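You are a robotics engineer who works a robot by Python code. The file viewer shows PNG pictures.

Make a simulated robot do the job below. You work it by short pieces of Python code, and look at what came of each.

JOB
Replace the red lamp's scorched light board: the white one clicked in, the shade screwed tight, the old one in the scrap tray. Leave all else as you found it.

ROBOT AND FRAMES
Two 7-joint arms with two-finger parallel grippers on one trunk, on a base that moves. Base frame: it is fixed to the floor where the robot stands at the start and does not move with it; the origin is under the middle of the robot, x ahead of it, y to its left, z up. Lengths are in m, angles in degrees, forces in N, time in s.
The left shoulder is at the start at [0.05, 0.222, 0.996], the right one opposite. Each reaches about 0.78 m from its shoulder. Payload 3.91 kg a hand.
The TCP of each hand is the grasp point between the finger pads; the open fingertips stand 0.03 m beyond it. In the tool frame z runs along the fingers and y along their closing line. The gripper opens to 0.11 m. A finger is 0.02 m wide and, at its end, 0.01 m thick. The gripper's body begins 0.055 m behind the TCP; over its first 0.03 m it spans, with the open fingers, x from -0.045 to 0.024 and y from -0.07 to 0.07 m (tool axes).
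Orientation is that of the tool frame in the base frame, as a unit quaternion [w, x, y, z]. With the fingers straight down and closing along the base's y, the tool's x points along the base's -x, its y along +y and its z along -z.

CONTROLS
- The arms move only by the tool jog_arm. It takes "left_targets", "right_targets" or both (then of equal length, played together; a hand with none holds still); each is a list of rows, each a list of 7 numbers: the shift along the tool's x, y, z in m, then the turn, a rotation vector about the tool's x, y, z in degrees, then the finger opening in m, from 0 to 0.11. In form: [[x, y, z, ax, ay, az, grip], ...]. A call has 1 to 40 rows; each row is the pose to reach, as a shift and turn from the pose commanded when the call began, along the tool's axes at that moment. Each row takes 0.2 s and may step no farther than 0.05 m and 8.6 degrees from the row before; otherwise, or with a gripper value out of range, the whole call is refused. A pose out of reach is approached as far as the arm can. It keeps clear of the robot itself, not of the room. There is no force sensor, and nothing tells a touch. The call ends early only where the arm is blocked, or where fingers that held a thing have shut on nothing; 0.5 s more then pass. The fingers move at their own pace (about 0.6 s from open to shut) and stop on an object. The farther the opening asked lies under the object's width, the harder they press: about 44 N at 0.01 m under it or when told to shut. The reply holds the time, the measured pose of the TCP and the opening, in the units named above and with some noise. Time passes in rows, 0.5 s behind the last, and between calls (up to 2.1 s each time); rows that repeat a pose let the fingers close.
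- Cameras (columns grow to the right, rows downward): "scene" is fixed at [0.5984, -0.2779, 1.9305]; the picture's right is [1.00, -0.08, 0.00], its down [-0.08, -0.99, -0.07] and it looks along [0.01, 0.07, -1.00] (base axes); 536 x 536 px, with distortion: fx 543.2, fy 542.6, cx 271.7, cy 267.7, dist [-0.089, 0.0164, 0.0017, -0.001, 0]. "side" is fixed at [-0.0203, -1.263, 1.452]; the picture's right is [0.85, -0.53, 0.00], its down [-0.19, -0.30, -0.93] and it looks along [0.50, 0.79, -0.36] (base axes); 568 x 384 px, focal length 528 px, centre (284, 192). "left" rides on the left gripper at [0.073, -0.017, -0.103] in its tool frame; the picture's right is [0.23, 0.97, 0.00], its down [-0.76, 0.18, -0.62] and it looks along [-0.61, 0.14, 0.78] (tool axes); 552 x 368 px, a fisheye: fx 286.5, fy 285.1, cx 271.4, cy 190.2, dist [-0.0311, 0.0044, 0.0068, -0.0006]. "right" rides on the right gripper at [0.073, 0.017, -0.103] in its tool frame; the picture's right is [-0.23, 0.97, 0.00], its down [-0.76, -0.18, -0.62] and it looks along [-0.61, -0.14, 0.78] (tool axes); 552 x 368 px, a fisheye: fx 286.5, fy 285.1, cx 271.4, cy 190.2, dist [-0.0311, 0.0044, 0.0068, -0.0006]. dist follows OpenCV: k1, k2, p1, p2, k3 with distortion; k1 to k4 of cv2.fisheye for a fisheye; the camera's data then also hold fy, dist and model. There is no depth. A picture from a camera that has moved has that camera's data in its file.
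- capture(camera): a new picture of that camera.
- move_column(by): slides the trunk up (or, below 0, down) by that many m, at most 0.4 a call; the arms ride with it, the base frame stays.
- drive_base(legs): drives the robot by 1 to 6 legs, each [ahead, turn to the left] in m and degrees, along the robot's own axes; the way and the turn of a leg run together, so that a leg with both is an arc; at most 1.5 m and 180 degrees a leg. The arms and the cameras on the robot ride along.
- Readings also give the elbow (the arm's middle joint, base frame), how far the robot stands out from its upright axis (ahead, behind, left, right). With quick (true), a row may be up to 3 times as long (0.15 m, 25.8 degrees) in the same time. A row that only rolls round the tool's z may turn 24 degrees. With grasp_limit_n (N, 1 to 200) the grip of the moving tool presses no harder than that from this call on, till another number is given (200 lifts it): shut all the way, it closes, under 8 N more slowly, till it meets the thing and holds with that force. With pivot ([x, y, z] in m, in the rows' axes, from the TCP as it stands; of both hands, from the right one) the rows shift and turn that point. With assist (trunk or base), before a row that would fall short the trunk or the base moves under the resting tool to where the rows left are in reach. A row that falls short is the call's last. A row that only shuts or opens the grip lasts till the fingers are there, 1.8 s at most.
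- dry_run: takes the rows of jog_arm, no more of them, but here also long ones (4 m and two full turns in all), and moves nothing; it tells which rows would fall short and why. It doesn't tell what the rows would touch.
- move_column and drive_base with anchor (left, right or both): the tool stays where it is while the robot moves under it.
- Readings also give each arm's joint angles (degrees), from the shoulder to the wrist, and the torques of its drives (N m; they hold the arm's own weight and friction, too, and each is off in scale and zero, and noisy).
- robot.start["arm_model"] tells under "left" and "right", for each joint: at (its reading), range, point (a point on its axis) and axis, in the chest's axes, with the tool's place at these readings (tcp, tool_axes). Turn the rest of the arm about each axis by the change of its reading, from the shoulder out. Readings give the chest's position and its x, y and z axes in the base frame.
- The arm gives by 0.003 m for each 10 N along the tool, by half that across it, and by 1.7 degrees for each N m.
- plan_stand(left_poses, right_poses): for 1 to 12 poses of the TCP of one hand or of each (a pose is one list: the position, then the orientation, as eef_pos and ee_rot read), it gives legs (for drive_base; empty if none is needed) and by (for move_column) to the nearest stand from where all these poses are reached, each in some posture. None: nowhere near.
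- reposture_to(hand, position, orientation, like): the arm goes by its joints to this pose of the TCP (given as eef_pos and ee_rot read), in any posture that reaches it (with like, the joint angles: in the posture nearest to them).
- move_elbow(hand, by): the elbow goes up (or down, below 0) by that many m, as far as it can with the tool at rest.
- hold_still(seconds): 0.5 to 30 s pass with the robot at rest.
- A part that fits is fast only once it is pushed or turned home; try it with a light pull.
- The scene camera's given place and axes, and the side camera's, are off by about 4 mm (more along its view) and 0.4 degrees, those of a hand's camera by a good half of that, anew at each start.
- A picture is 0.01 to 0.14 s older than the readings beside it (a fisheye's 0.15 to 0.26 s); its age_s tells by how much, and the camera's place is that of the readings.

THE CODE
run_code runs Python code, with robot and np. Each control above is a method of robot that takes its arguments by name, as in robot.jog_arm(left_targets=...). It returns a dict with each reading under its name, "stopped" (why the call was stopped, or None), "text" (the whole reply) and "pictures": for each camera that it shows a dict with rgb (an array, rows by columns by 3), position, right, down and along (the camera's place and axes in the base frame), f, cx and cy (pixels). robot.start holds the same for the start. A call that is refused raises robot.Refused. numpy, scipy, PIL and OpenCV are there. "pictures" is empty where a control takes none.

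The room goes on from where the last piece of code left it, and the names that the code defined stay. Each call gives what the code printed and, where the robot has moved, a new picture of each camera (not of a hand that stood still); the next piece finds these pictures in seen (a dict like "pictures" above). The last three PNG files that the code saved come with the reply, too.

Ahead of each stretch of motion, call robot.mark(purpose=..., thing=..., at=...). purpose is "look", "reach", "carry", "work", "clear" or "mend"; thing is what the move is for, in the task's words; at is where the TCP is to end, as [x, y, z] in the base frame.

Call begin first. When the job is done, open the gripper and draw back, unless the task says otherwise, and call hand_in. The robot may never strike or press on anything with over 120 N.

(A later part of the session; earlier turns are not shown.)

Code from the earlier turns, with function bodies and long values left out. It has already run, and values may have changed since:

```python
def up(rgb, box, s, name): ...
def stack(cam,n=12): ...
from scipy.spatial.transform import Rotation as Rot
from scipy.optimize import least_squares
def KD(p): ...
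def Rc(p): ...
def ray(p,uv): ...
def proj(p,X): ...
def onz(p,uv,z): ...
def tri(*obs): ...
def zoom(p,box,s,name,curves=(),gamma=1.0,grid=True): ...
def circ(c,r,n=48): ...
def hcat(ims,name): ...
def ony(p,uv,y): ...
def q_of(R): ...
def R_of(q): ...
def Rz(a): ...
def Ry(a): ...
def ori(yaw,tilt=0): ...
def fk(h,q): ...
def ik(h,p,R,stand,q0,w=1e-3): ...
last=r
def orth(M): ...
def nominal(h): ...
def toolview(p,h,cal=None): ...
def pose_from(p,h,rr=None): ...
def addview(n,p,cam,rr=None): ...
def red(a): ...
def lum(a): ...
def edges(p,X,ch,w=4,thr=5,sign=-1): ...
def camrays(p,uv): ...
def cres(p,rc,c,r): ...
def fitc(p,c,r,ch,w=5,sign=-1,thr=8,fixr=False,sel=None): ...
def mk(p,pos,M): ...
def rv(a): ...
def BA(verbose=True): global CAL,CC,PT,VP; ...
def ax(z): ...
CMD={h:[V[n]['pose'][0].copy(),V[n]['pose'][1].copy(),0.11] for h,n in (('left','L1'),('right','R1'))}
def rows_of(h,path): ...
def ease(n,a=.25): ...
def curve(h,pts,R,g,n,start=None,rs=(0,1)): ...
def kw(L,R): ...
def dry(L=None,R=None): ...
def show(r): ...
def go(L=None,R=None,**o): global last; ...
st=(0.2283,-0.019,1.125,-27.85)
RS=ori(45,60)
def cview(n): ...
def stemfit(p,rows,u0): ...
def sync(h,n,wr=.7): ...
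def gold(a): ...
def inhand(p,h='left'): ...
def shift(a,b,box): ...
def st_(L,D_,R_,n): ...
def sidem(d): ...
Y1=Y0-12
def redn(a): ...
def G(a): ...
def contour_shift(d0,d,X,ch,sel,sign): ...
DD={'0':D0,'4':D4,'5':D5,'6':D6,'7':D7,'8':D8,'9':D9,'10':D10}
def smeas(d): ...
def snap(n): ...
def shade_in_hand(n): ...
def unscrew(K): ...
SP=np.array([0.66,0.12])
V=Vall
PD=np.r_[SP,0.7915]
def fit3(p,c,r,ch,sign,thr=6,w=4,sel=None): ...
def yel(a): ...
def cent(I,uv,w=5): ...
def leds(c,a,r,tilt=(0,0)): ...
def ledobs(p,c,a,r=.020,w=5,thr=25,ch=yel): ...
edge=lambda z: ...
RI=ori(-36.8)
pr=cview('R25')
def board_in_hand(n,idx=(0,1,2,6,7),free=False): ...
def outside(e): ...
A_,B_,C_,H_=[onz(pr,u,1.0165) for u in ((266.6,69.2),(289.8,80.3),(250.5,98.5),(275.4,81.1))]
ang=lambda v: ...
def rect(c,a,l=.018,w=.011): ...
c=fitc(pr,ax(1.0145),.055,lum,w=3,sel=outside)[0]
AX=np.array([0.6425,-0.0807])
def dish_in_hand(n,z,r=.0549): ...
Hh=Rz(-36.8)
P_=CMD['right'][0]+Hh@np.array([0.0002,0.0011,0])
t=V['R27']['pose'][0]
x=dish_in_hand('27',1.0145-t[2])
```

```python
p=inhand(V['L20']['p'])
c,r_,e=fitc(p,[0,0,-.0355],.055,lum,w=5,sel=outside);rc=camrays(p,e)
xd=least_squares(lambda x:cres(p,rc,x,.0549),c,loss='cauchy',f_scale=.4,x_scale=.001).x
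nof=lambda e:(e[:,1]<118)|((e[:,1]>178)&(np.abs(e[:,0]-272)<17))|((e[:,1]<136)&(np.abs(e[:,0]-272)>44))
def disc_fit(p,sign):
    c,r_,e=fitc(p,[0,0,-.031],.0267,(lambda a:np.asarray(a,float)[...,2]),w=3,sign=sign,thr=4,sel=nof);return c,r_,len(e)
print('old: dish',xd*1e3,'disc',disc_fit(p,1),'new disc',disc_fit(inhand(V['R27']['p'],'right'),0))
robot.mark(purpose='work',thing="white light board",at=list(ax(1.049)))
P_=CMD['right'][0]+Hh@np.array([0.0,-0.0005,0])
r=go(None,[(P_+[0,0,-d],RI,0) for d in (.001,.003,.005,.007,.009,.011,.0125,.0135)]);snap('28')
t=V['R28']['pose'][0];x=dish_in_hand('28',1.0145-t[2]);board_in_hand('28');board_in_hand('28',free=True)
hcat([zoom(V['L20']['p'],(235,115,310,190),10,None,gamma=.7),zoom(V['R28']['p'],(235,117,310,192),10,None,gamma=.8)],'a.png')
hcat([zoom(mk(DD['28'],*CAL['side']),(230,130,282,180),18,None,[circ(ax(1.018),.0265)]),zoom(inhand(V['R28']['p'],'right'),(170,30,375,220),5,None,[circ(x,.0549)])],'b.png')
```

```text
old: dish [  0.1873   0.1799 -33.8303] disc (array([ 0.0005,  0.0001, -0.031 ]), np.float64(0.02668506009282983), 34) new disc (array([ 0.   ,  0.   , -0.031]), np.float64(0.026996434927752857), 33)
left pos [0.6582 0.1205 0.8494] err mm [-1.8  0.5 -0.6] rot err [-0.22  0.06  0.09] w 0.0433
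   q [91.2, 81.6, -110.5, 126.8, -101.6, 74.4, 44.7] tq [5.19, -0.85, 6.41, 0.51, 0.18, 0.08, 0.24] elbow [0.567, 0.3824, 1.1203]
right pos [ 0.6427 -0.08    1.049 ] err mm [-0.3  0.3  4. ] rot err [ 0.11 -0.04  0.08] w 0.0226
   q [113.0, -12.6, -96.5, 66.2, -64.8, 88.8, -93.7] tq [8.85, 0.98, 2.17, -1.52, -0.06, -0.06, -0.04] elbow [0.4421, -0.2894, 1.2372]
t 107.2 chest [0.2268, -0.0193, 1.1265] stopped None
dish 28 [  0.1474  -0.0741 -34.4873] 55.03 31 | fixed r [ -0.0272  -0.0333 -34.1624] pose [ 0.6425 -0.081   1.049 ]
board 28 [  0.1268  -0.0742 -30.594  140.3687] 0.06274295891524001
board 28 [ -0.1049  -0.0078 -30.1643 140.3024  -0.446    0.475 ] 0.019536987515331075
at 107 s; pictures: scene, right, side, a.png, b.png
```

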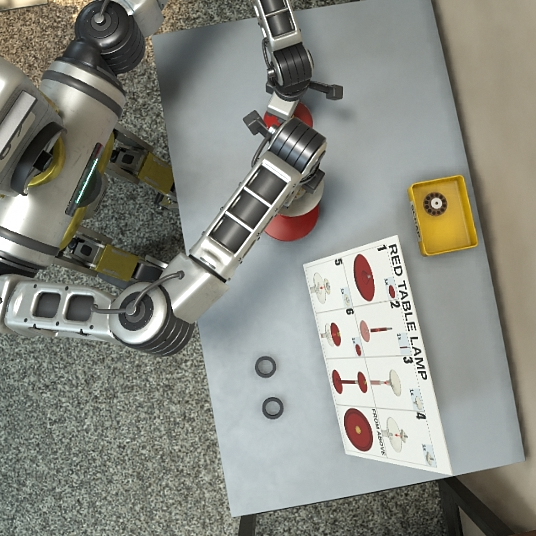

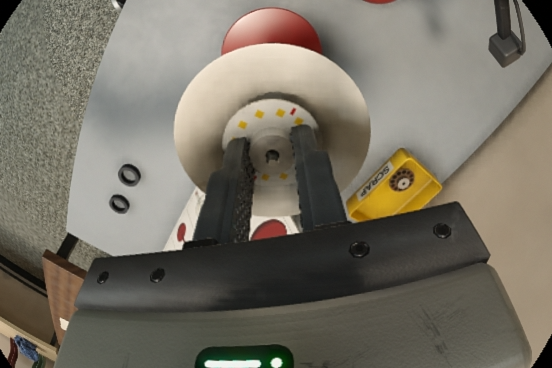

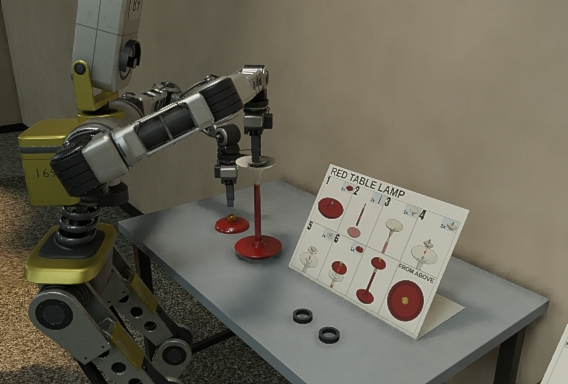

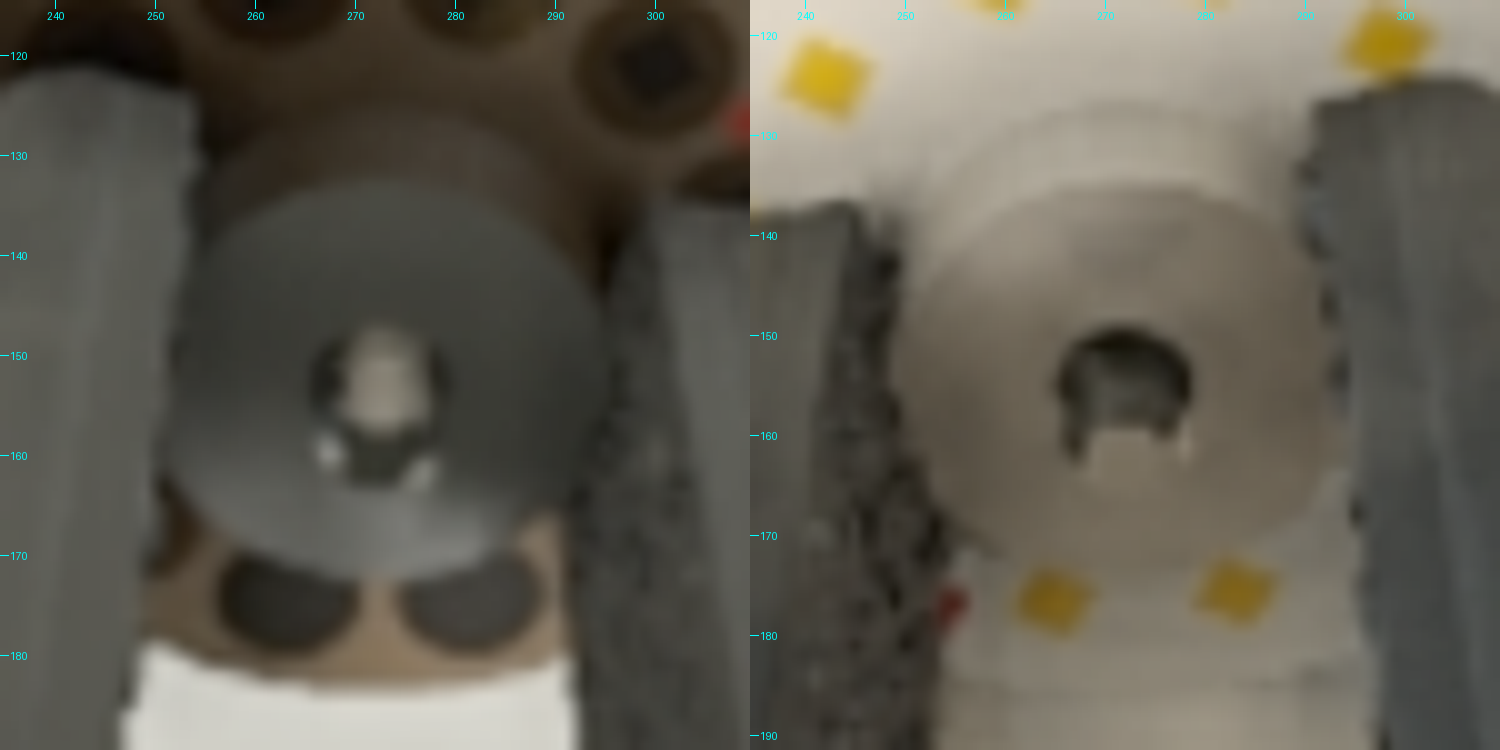

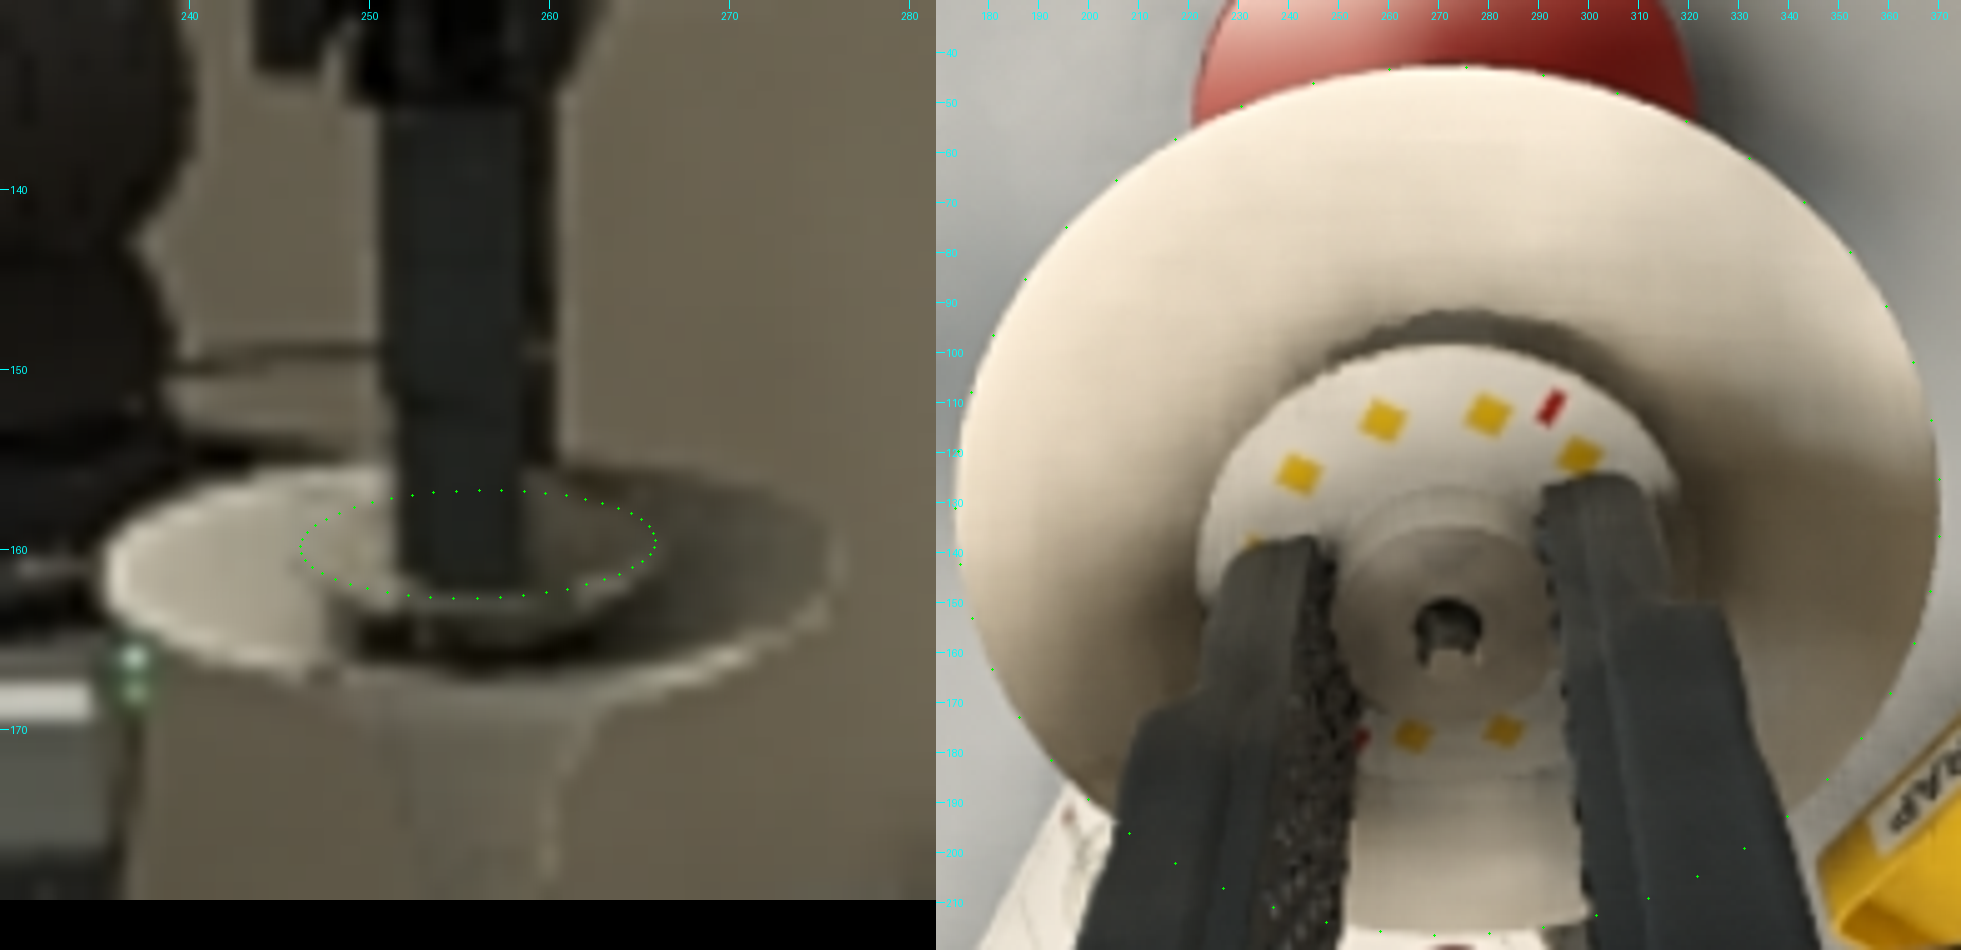

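```python
P_=CMD['right'][0].copy();print(P_)
r=go(None,[(np.r_[P_[:2],z],RI,0) for z in (1.047,1.049,1.0502,1.051)]);snap('29')
x=dish_in_hand('29',-.0345);board_in_hand('29')
a_,b_=V['R28']['p'],V['R29']['p']
print('dish far rim',shift(a_,b_,(255,205,292,224)),'near rim',shift(a_,b_,(235,36,310,56)),'tray',shift(a_,b_,(375,140,450,215)),'rings',shift(a_,b_,(100,155,150,220)),'pin',shift(a_,b_,(260,145,284,170)))
hcat([zoom(d,(170,30,375,225),4,None) for d in (a_,b_)],'b.png')
print('lamp base in left cam',shift(V['L28']['p'],V['L29']['p'],(435,2,548,152)),'shade',shift(V['L28']['p'],V['L29']['p'],(195,20,345,115)))
```

```text
[ 0.643  -0.0803  1.045 ]
left pos [0.6595 0.1203 0.8505] err mm [-0.5  0.3  0.5] rot err [-0.19  0.17  0.09] w 0.0433
   q [91.3, 81.6, -110.4, 126.7, -101.5, 74.5, 44.6] tq [5.48, 0.29, 6.16, 1.17, 0.12, 0.0, 0.25] elbow [0.5676, 0.3811, 1.1212]
right pos [ 0.6429 -0.0803  1.0491] err mm [-0.1  0.  -1.9] rot err [ 0.18  0.18 -0.03] w 0.0226
   q [113.1, -12.6, -96.4, 66.3, -64.7, 89.0, -93.8] tq [13.51, 3.42, 5.43, -2.6, -0.15, 0.03, -0.04] elbow [0.4421, -0.2894, 1.2372]
t 108.1 chest [0.2279, -0.02, 1.1254] stopped None
dish 29 [  0.1386  -0.0749 -34.5   ] 55.02 31 | fixed r [ -0.0226  -0.0372 -34.1999] pose [ 0.642  -0.0809  1.0493]
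board 29 [  0.1193  -0.0711 -30.5792 140.3752] 0.060839825926663024
dish far rim [0.1424 0.0001] near rim [-0.0622 -0.0022] tray [0.2821 0.2097] rings [ 0.2383 -0.2138] pin [-0.0433 -0.0182]
lamp base in left cam [0.0469 0.6276] shade [0.1865 0.9692]
at 108 s; pictures: scene, side, b.png
```

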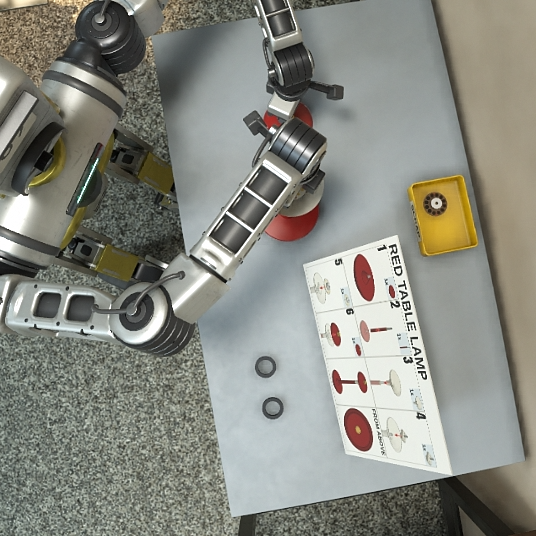

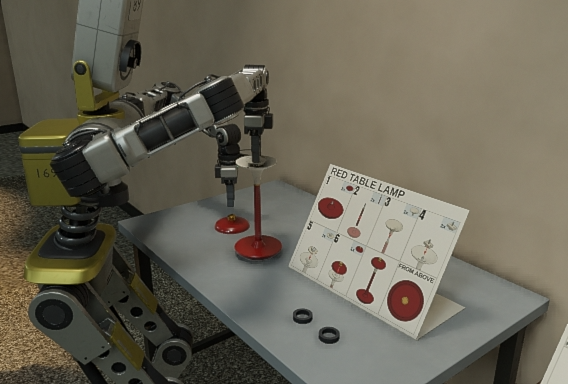

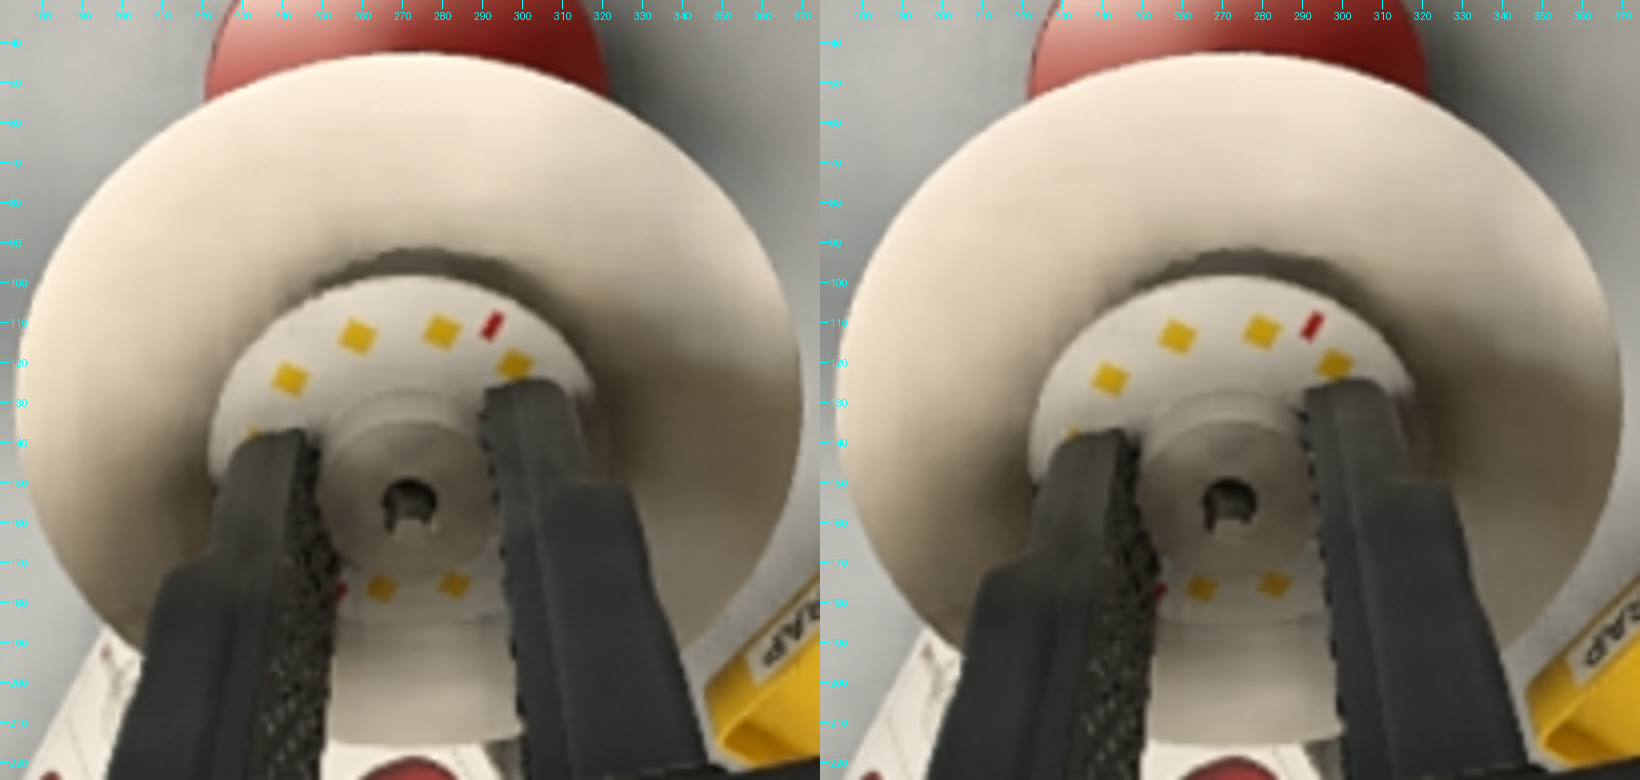

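```python
AX=np.array([0.6424,-0.0805])
HP=np.array([[x,y,z] for x in(-.01,.01) for y in(-.035,.035) for z in(.03,0,-.03)]+[[x,y,z] for x in(-.045,0,.024) for y in(-.07,0,.07) for z in(-.055,-.085,-.12)]+[[x,y,z] for x in(.055,.095) for y in(-.035,.035) for z in(-.08,-.125)]+[[x,y,z] for x in(-.045,.045) for y in(-.045,0,.045) for z in(-.16,-.22)])
def clear(p,R):
    X=p+HP@R.T;rr=np.linalg.norm(X[:,:2]-AX,axis=1);z=X[:,2]
    f=lambda r0,z0,z1:np.hypot(np.maximum(rr-r0,0),np.maximum(np.maximum(z0-z,z-z1),0)).min()
    return min(f(.055,1.0,1.016),f(.02,.97,1.0),f(.01,.75,1.035),f(.068,.74,.765))
P_=CMD['right'][0].copy();Pn=np.r_[P_[:2],1.0492]
PS=ax(0.86)-RS[:,2]*0.008;pre=PS-RS[:,2]*0.02
a=[(Pn,RI,0.0),(Pn,RI,0.023),(Pn,RI,0.036)]
pR=a+curve('right',[Pn+[0,0,.10],[0.53,-0.19,1.17],[0.47,-0.25,0.97],PS-RS[:,2]*0.10,pre],RS,0.042,30,start=a[-1],rs=(.1,.8))
print(np.round([clear(p,R) for p,R,g in pR],3))
pl=cview('L29');c=fitc(pl,np.r_[SP,0.7925-.0497],.055,red);k=fitc(pl,np.r_[SP,0.7925-.0185],.013,gold,w=3,thr=5);print(c[:2],k[:2],V['L29']['pose'][0])
pL=[tuple(CMD['left'])]*20+curve('left',[PD+[0,0,.0005]],ori(150),0.038,13)
dry(pL,pR)
q=np.array(last['right_joint angles'])
for p,R,g in pR[2::3]:
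    o=ik('right',p,R,st,q);q=o[0];print(p,o)
```

```text
[0.003 0.003 0.003 0.005 0.009 0.016 0.024 0.025 0.03  0.039 0.047 0.054 0.058 0.064 0.06  0.057 0.052 0.05  0.051 0.053 0.055 0.059 0.066 0.076 0.067 0.052
 0.04  0.031 0.027 0.025 0.025 0.025 0.025]
(array([0.66  , 0.1202, 0.7428]), np.float64(0.055871773986179644)) (array([0.6595, 0.1201, 0.774 ]), np.float64(0.013258632742383791)) [0.6601 0.1201 0.8504]
left_targets 33 max step 0.006 0.0
right_targets 33 max step 0.022 6.2
every row is in reach
[ 0.643  -0.0803  1.0492] (array([113., -13., -96.,  66., -65.,  89., -94.]), 0.0, array([ 0.442, -0.287,  1.235]), array([ 0.643, -0.08 ,  1.239]))
[ 0.6422 -0.0811  1.0619] (array([114., -13., -95.,  65., -64.,  91., -94.]), 0.0, array([ 0.44 , -0.287,  1.24 ]), array([ 0.642, -0.081,  1.252]))
[ 0.6321 -0.0909  1.0921] (array([117., -10., -93.,  67., -63.,  93., -94.]), 0.0, array([ 0.43 , -0.298,  1.256]), array([ 0.63 , -0.091,  1.282]))
[ 0.6016 -0.1207  1.1116] (array([119.,   5., -89.,  90., -70.,  85., -99.]), 0.0, array([ 0.397, -0.364,  1.271]), array([ 0.562, -0.129,  1.297]))
[ 0.5663 -0.1552  1.0954] (array([ 116.,   20.,  -87.,  113.,  -81.,   75., -104.]), 0.0, array([ 0.355, -0.434,  1.253]), array([ 0.492, -0.18 ,  1.268]))
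[ 0.5426 -0.1785  1.0512] (array([ 109.,   34.,  -90.,  130.,  -98.,   62., -112.]), 0.0, array([ 0.314, -0.486,  1.207]), array([ 0.442, -0.228,  1.204]))
[ 0.5401 -0.1813  0.994 ] (array([  96.,   42.,  -97.,  136., -121.,   47., -123.]), 0.0, array([ 0.286, -0.512,  1.149]), array([ 0.424, -0.259,  1.123]))
[ 0.5605 -0.1615  0.939 ] (array([  84.,   41., -102.,  129., -139.,   29., -136.]), 0.0, array([ 0.29 , -0.51 ,  1.094]), array([ 0.443, -0.27 ,  1.041]))
[ 0.5951 -0.1275  0.8984] (array([  75.,   32., -102.,  118., -146.,   24., -138.]), 0.0, array([ 0.327, -0.482,  1.055]), array([ 0.479, -0.244,  0.993]))
[ 0.6184 -0.1045  0.8795] (array([  72.,   25., -101.,  111., -148.,   24., -138.]), 0.0, array([ 0.351, -0.459,  1.037]), array([ 0.502, -0.221,  0.975]))
[ 0.6253 -0.0976  0.874 ] (array([  72.,   23., -101.,  108., -148.,   24., -138.]), 0.0, array([ 0.357, -0.451,  1.033]), array([ 0.509, -0.214,  0.969]))
at 108 s; pictures: scene, side
```

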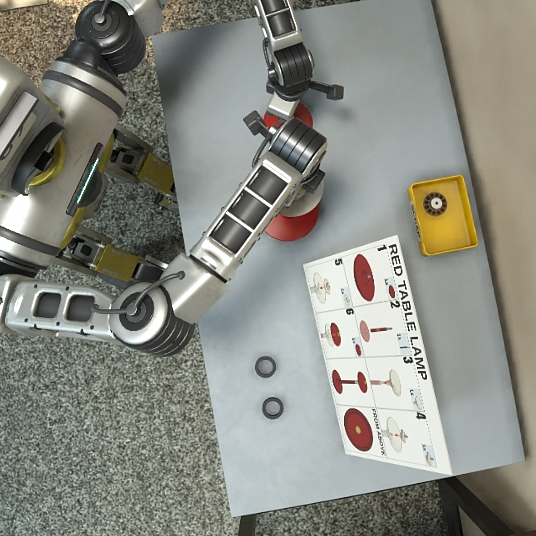

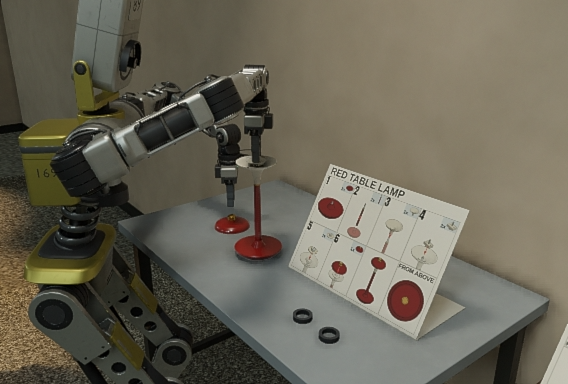

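```python
robot.mark(purpose='reach',thing="red lamp's stem and the shade's knob",at=list(PS))
pR=a+curve('right',[Pn+[0,0,.10],[0.53,-0.19,1.17],[0.47,-0.25,0.97],PS-RS[:,2]*0.10,pre],RS,0.046,26,start=a[-1],rs=(.1,.8))
pL=[tuple(CMD['left'])]*19+curve('left',[PD+[0,0,.0005]],ori(150),0.038,10)
r=go(pL,pR);snap('30');S30=stack('scene',10)
pS=mk(S30,*CAL['scene']);print(fitc(pS,ax(1.0145),.055,lum,w=3)[:2])
pr=cview('R30');print(stemfit(pr,range(45,125,15),lambda v:np.interp(v,*proj(pr,[ax(z) for z in np.arange(.77,.95,.01)]).T[::-1])))
print(V['R30']['pose'][0]-CMD['right'][0],np.degrees(Rot.from_matrix(V['R30']['pose'][1]@RS.T).as_rotvec()))
for n in ('18','30'):shade_in_hand(n);print(fitc(inhand(V['L'+n]['p']),[0,0,-.0185],.013,gold,w=3,thr=5)[:2])
hcat([zoom(S30,(250,145,330,225),8,None,gamma=2),zoom(DD['30'],(232,140,280,180),12,None),zoom(DD['17'],(232,140,280,180),12,None)],'a.png')
hcat([zoom(inhand(V['L'+n]['p']),(170,20,380,210),4,None,[circ([0,0,-.0185],.013),circ([0,0,-.0495],.055)],gamma=.7) for n in ('18','30')],'b.png')
```

```text
left pos [0.6614 0.1204 0.7907] err mm [ 1.4  0.4 -1.3] rot err [-0.08  0.14 -0.02] w 0.0375
   q [87.8, 76.6, -119.0, 121.6, -107.8, 64.2, 47.2] tq [5.05, 0.74, 5.43, 1.59, 0.07, -0.03, 0.27] elbow [0.5864, 0.3679, 1.1101]
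right pos [ 0.6223 -0.0982  0.8748] err mm [-3.  -0.6  0.8] rot err [0.14 0.15 0.07] w 0.0465
   q [73.1, 23.1, -102.6, 108.5, -150.3, 23.0, -134.8] tq [11.37, -1.45, 6.26, 1.27, -0.48, -0.47, -0.05] elbow [0.3554, -0.4494, 1.0383]
t 114.2 chest [0.2278, -0.0207, 1.1256] stopped None
(array([ 0.6419, -0.0802,  1.0145]), np.float64(0.05557757553570843))
[[ 45.       0.7993   0.0585  18.8694]
 [ 60.       0.8088   0.0446  18.7925]
 [ 75.       0.818    0.0409  18.7551]
 [ 90.       0.8268   0.0681  18.7084]
 [105.       0.8355   0.259   18.6138]
 [120.       0.8438   0.0762  18.5162]]
[-0.0017 -0.0004 -0.0002] [0.1767 0.1267 0.0703]
18 [-0.0007 -0.0003 -0.0496] 41 [0.6605 0.1205 0.7927] 0.7431396883999872
(array([ 0.0014,  0.0004, -0.0185]), np.float64(0.013130791489319484))
30 [-0.0005 -0.0017 -0.049 ] 38 [0.6604 0.1204 0.7915] 0.7424434565829289
(array([ 0.0019, -0.001 , -0.0185]), np.float64(0.013274968869414868))
at 114 s; pictures: scene, right, left, side, a.png, b.png
```

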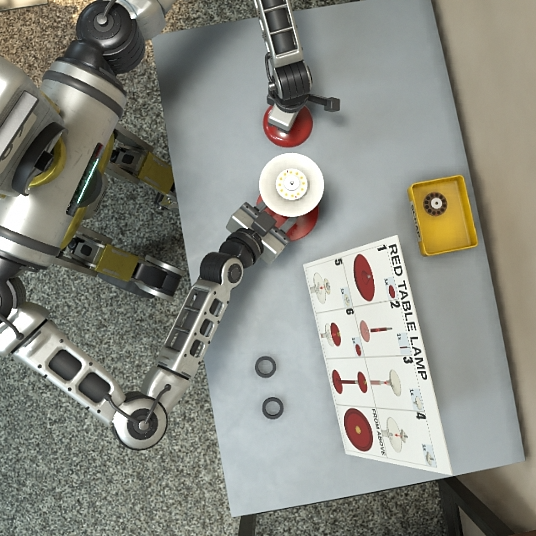

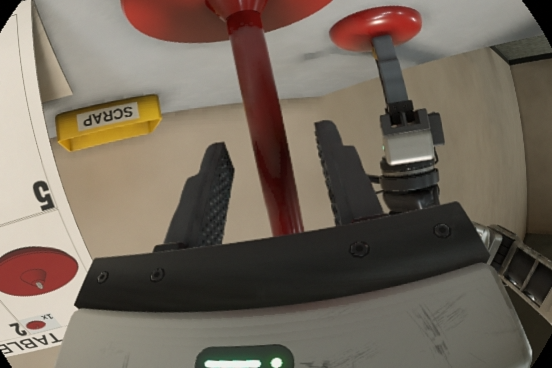

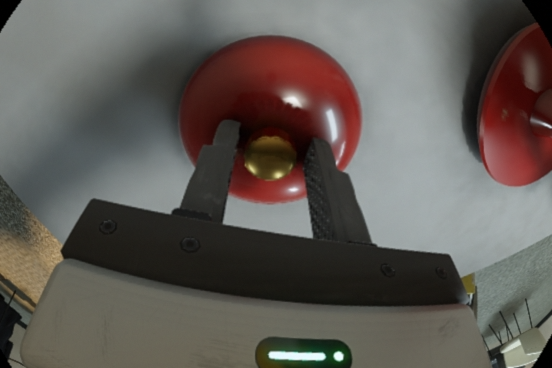

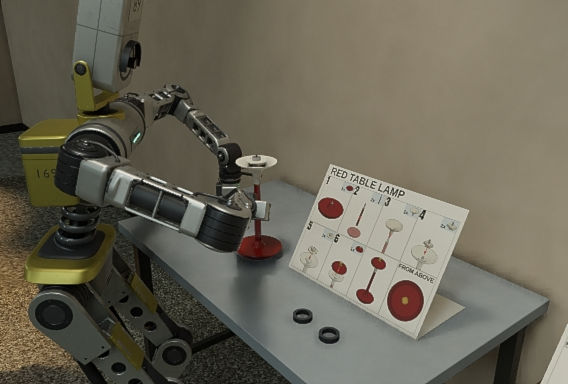

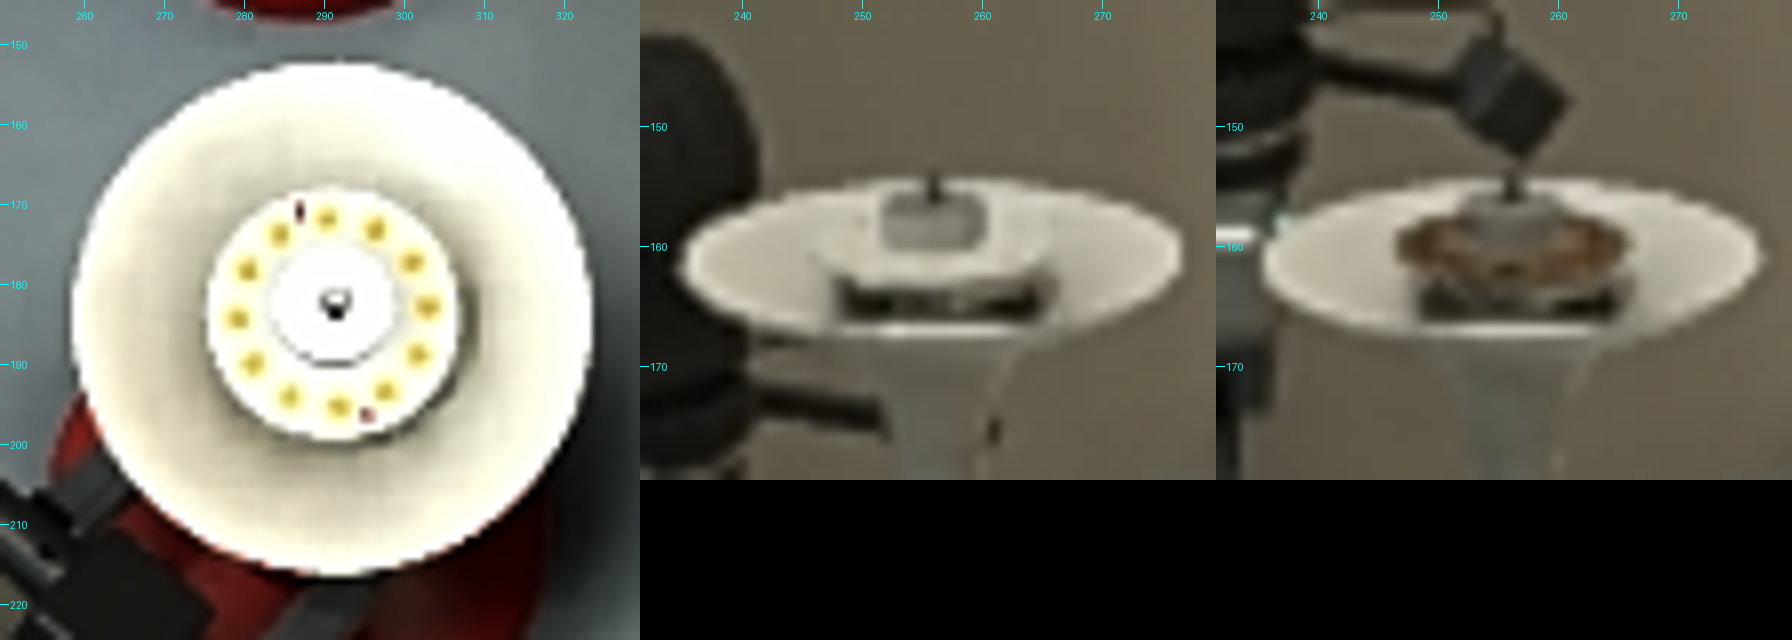

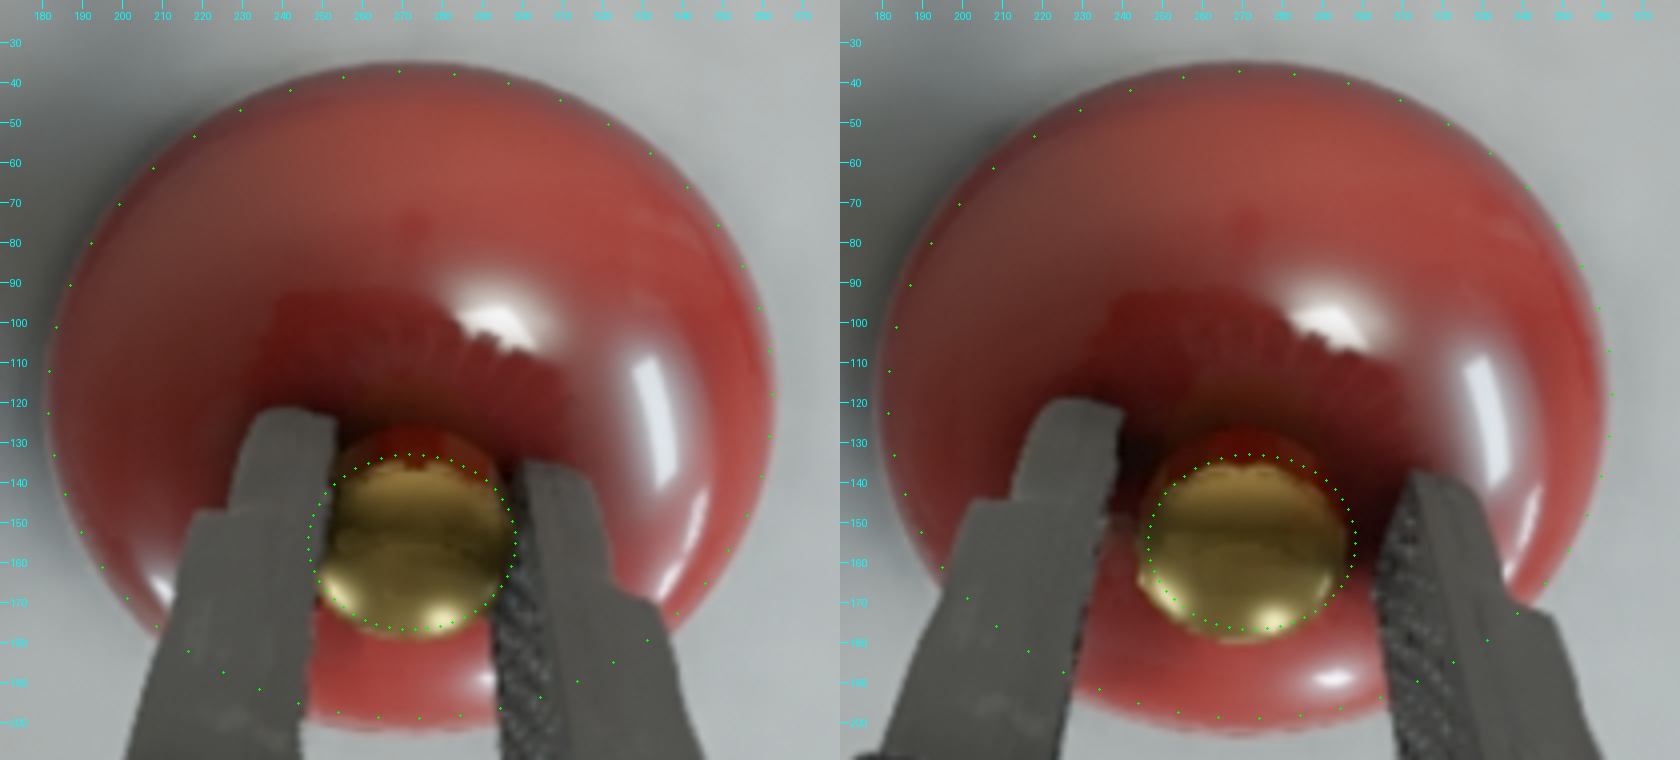

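```python
sync('right','R30',.6)
robot.mark(purpose='reach',thing="red lamp's stem and the shade's knob",at=list(PS))
GL=CMD['left'][0]+Rz(150)@np.array([0,-.0012,0]);Rn=ori(150)
pR=curve('right',[PS],RS,0.03,4)+[(PS,RS,0.022),(PS,RS,0.016),(PS,RS,0.0)]
pL=curve('left',[GL],Rn,0.033,4)+[(GL,Rn,0.028),(GL,Rn,0.022),(GL,Rn,0.0)]
r=go(pL,pR)
robot.mark(purpose='carry',thing="shade",at=list(ax(1.073)))
YS=Y1+330
pL=curve('left',[GL+[0,0,.2],[0.66,0.13,1.17],ax(1.19),ax(1.105)],lambda u:ori(150+(YS-150)*u),0,26,rs=(.08,.95))
print(np.array([x[0] for x in pL])[8:20:2])
r=go(pL);snap('31');shade_in_hand('31')
t=V['L31']['pose'][0]
hcat([zoom(mk(DD['31'],*CAL['side']),(228,122,284,182),14,None,[circ(t+[0,0,-.053],.055),circ(ax(1.0145),.055)],gamma=.8),zoom(cview('L31'),(170,0,380,210),4,None,[circ(ax(1.0145),.0549)],gamma=.7)],'a.png')
```

```text
left pos [0.6594 0.121  0.7912] err mm [-1.2 -0.  -0.8] rot err [-0.08  0.14 -0.02] w 0.0236
   q [87.9, 76.8, -118.9, 121.8, -107.9, 64.3, 47.0] tq [5.37, -0.17, 6.09, 1.58, 0.12, 0.02, 0.3] elbow [0.584, 0.3649, 1.1135]
right pos [ 0.6368 -0.0856  0.8632] err mm [-0.7 -0.2 -0.8] rot err [ 0.34 -0.49  0.17] w 0.0176
   q [71.3, 19.6, -102.2, 104.1, -151.3, 22.4, -135.0] tq [11.85, -1.42, 6.1, 1.37, -0.37, -0.52, -0.05] elbow [0.3684, -0.4376, 1.0287]
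t 116.7 chest [0.2279, -0.0207, 1.1256] stopped None
[[ 0.659   0.1073  1.0039]
 [ 0.6572  0.0886  1.0597]
 [ 0.6547  0.0614  1.1028]
 [ 0.6517  0.0275  1.132 ]
 [ 0.6484 -0.0098  1.1465]
 [ 0.6454 -0.0451  1.1458]]
left pos [ 0.6426 -0.0803  1.1057] err mm [0.2 0.2 0.7] rot err [-0.09 -0.07  0.01] w 0.0236
   q [124.7, 38.1, -100.7, 103.8, -61.2, 94.5, 165.3] tq [8.79, -0.84, 6.47, -3.13, 0.02, -0.05, 0.25] elbow [0.6365, 0.2065, 1.2618]
right pos [ 0.6368 -0.0856  0.8632] err mm [-0.7 -0.2 -0.8] rot err [ 0.19 -0.38  0.1 ] w 0.0176
   q [71.2, 19.5, -102.2, 104.0, -151.4, 22.4, -135.0] tq [11.96, -1.39, 6.18, 1.35, -0.38, -0.5, -0.06] elbow [0.3684, -0.4376, 1.0287]
t 122.3 chest [0.2274, -0.0192, 1.1256] stopped None
31 [-0.0008 -0.0001 -0.0473] 40 [ 0.6418 -0.0801  1.1061] 1.0588201898118361
at 122 s; pictures: scene, right, left, side, a.png
```

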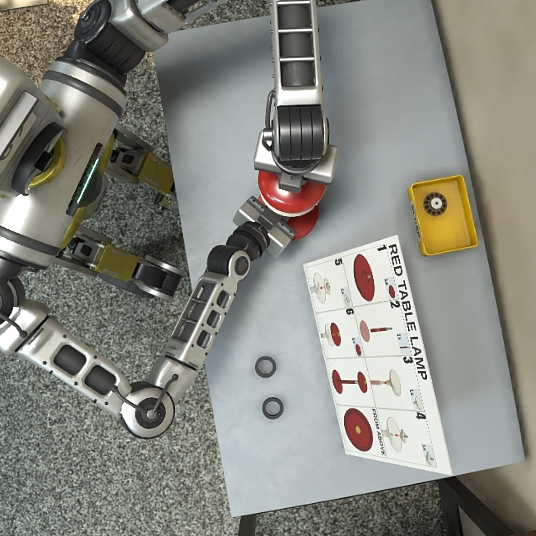

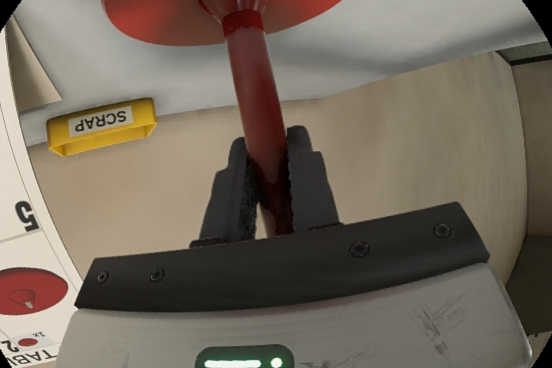

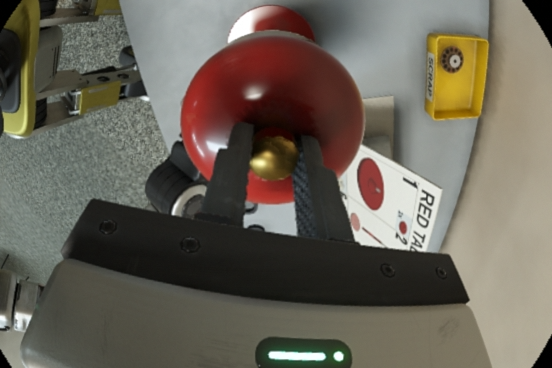

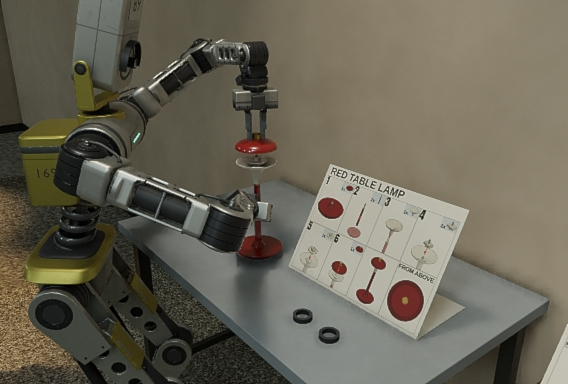

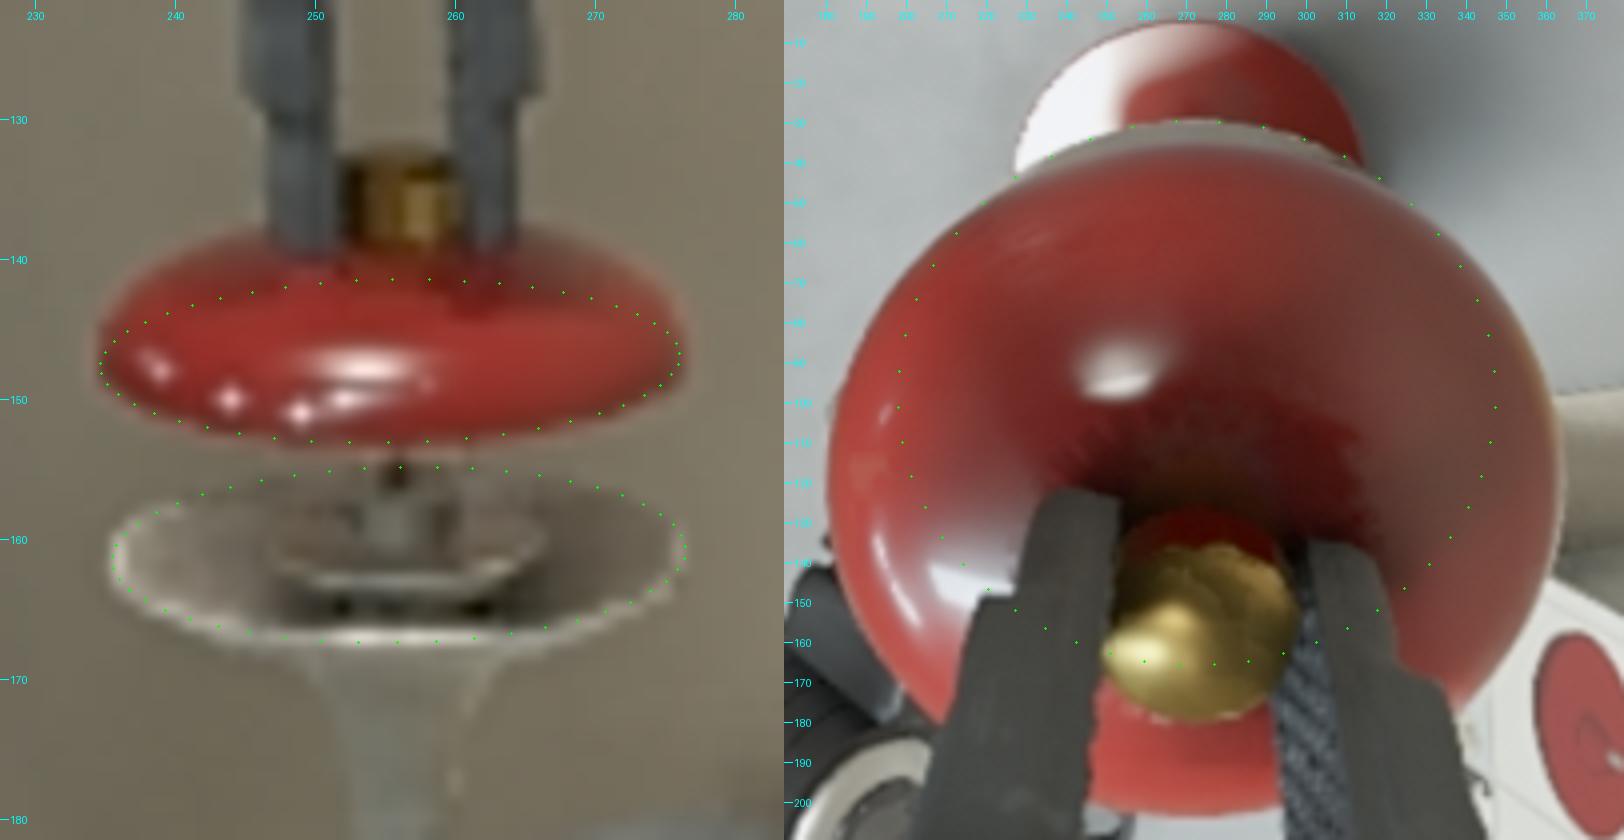

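```python
def dish_arc(n,z=1.0152):
    t=V['L'+n]['pose'][0];p=inhand(V['L'+n]['p']);c=np.array([0,0,z-t[2]])
    for w in (3,2.2):
        e=edges(p,circ(c,.0549,360),G,w,6,0);e=e[(np.abs(e[:,0]-272)<36)&(e[:,1]<60)];rc=camrays(p,e)
        s=least_squares(lambda x:cres(p,rc,np.r_[x,c[2]],.0549),c[:2],loss='cauchy',f_scale=.3,x_scale=.001);c[:2]=s.x
    print(n,'dish in hand mm',c*1e3,len(e),np.median(np.abs(s.fun)));return c
dish_arc('16');dish_arc('22');dish_arc('31')
def shade_c(n,z):
    p=inhand(V['L'+n]['p']);print(n,'shade',fitc(p,[0,0,z],.0558,red,w=3)[:2],'knob',fitc(p,[0,0,z+.031],.013,gold,w=3,thr=5)[:2])
shade_c('16',-.049);shade_c('18',-.049);shade_c('31',-.0484)
S31=stack('scene',10);pS=mk(S31,*CAL['scene'])
for nm,S_ in (('30',S30),('31',S31)):
    print(nm,fitc(mk(S_,*CAL['scene']),ax(1.0145),.0555,G,w=2.5,fixr=True,sel=lambda e:(e[:,1]>203)&(e[:,0]>281))[:2])
print(fitc(pS,ax(1.057),.0553,red,w=3,fixr=True,sel=lambda e:e[:,1]>182)[:2])
zoom(pS,(250,150,335,230),10,'a.png',[circ(ax(1.0145),.0555),circ(ax(1.056),.0553)])
```

```text
16 dish in hand mm [  -0.1814   -1.1715 -100.8939] 55 0.2738978947921335
22 dish in hand mm [  0.1908   0.7471 -75.7225] 46 0.07525910891166467
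31 dish in hand mm [ -0.1374   0.4685 -90.9057] 50 0.21046790480312633
16 shade (array([-0.0006,  0.    , -0.049 ]), np.float64(0.055499191159800364)) knob (array([ 0.0009,  0.0002, -0.018 ]), np.float64(0.013222887820952106))
18 shade (array([-0.0007, -0.0002, -0.049 ]), np.float64(0.05517412299243316)) knob (array([ 0.0011,  0.0003, -0.018 ]), np.float64(0.013075559427941875))
31 shade (array([-0.0002, -0.    , -0.0484]), np.float64(0.05567734030901513)) knob (array([ 0.0009,  0.0005, -0.0174]), np.float64(0.013153817405798626))
30 (array([ 0.6422, -0.0802,  1.0145]), 0.0555)
31 (array([ 0.6419, -0.08  ,  1.0145]), 0.0555)
(array([ 0.6417, -0.0807,  1.057 ]), 0.0553)
at 122 s; pictures: a.png
```

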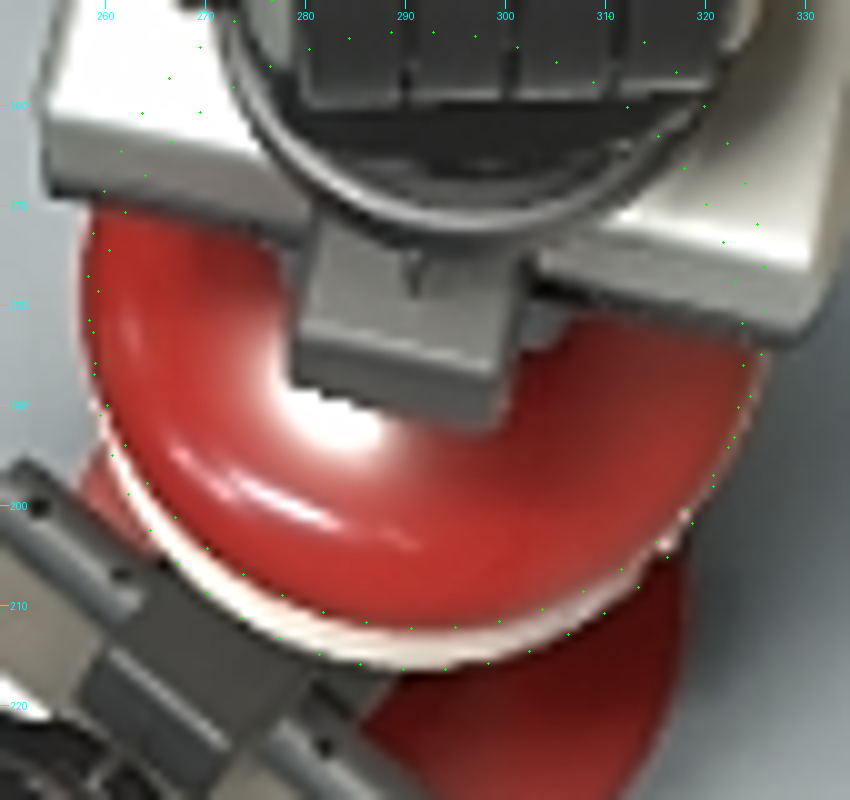

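```python
KS=np.array([0.6427,-0.0803,1.0713])
robot.mark(purpose='carry',thing="shade",at=list(KS))
Rn=CMD['left'][1]
r=go([(np.r_[KS[:2],z],Rn,0) for z in (1.103,1.098,1.092,1.087,1.083,1.080,1.077,1.0745,1.0725,1.0713)]);snap('32');shade_c('32',-.0484);print(V['L32']['pose'][0]);print(*smeas(DD['32']));print(*smeas(DD['14']))
hcat([zoom(d,(228,132,284,192),11,None,gamma=.8) for d in (DD['14'],DD['32'])],'a.png')
hcat([zoom(inhand(V['L'+n]['p']),(170,0,380,210),4,None,[circ([0,0,-.0185],.013),circ([0,0,-.0495],.055)],gamma=.7) for n in ('31','32')],'b.png')
```

```text
left pos [ 0.6412 -0.0796  1.073 ] err mm [-1.5  0.7  1.7] rot err [-0.07  0.09  0.01] w 0.0236
   q [121.6, 39.1, -102.4, 107.3, -64.5, 90.6, 166.5] tq [8.86, -1.38, 6.51, -3.36, -0.03, 0.13, 0.27] elbow [0.6425, 0.2071, 1.2523]
right pos [ 0.6369 -0.0856  0.8632] err mm [-0.6 -0.2 -0.8] rot err [ 0.18 -0.21 -0.01] w 0.0176
   q [71.3, 19.5, -102.3, 103.9, -151.3, 22.3, -135.0] tq [11.99, -1.71, 6.01, 1.45, -0.47, -0.34, -0.05] elbow [0.3682, -0.4367, 1.0324]
t 124.6 chest [0.2273, -0.0192, 1.1256] stopped None
32 shade (array([ 0.0001,  0.    , -0.0484]), np.float64(0.05561222695079295)) knob (array([ 0.0009,  0.0006, -0.0174]), np.float64(0.013150645301875395))
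[ 0.6415 -0.0796  1.0725]
shade top [0.65 2.53] rim [0.14 1.05] base [ 1.56 -0.17] diff 2.7 1.22
shade top [1.89 2.29] rim [1.18 1.13] base [ 1.73 -0.27] diff 2.56 1.39
at 125 s; pictures: scene, left, side, a.png, b.png
```

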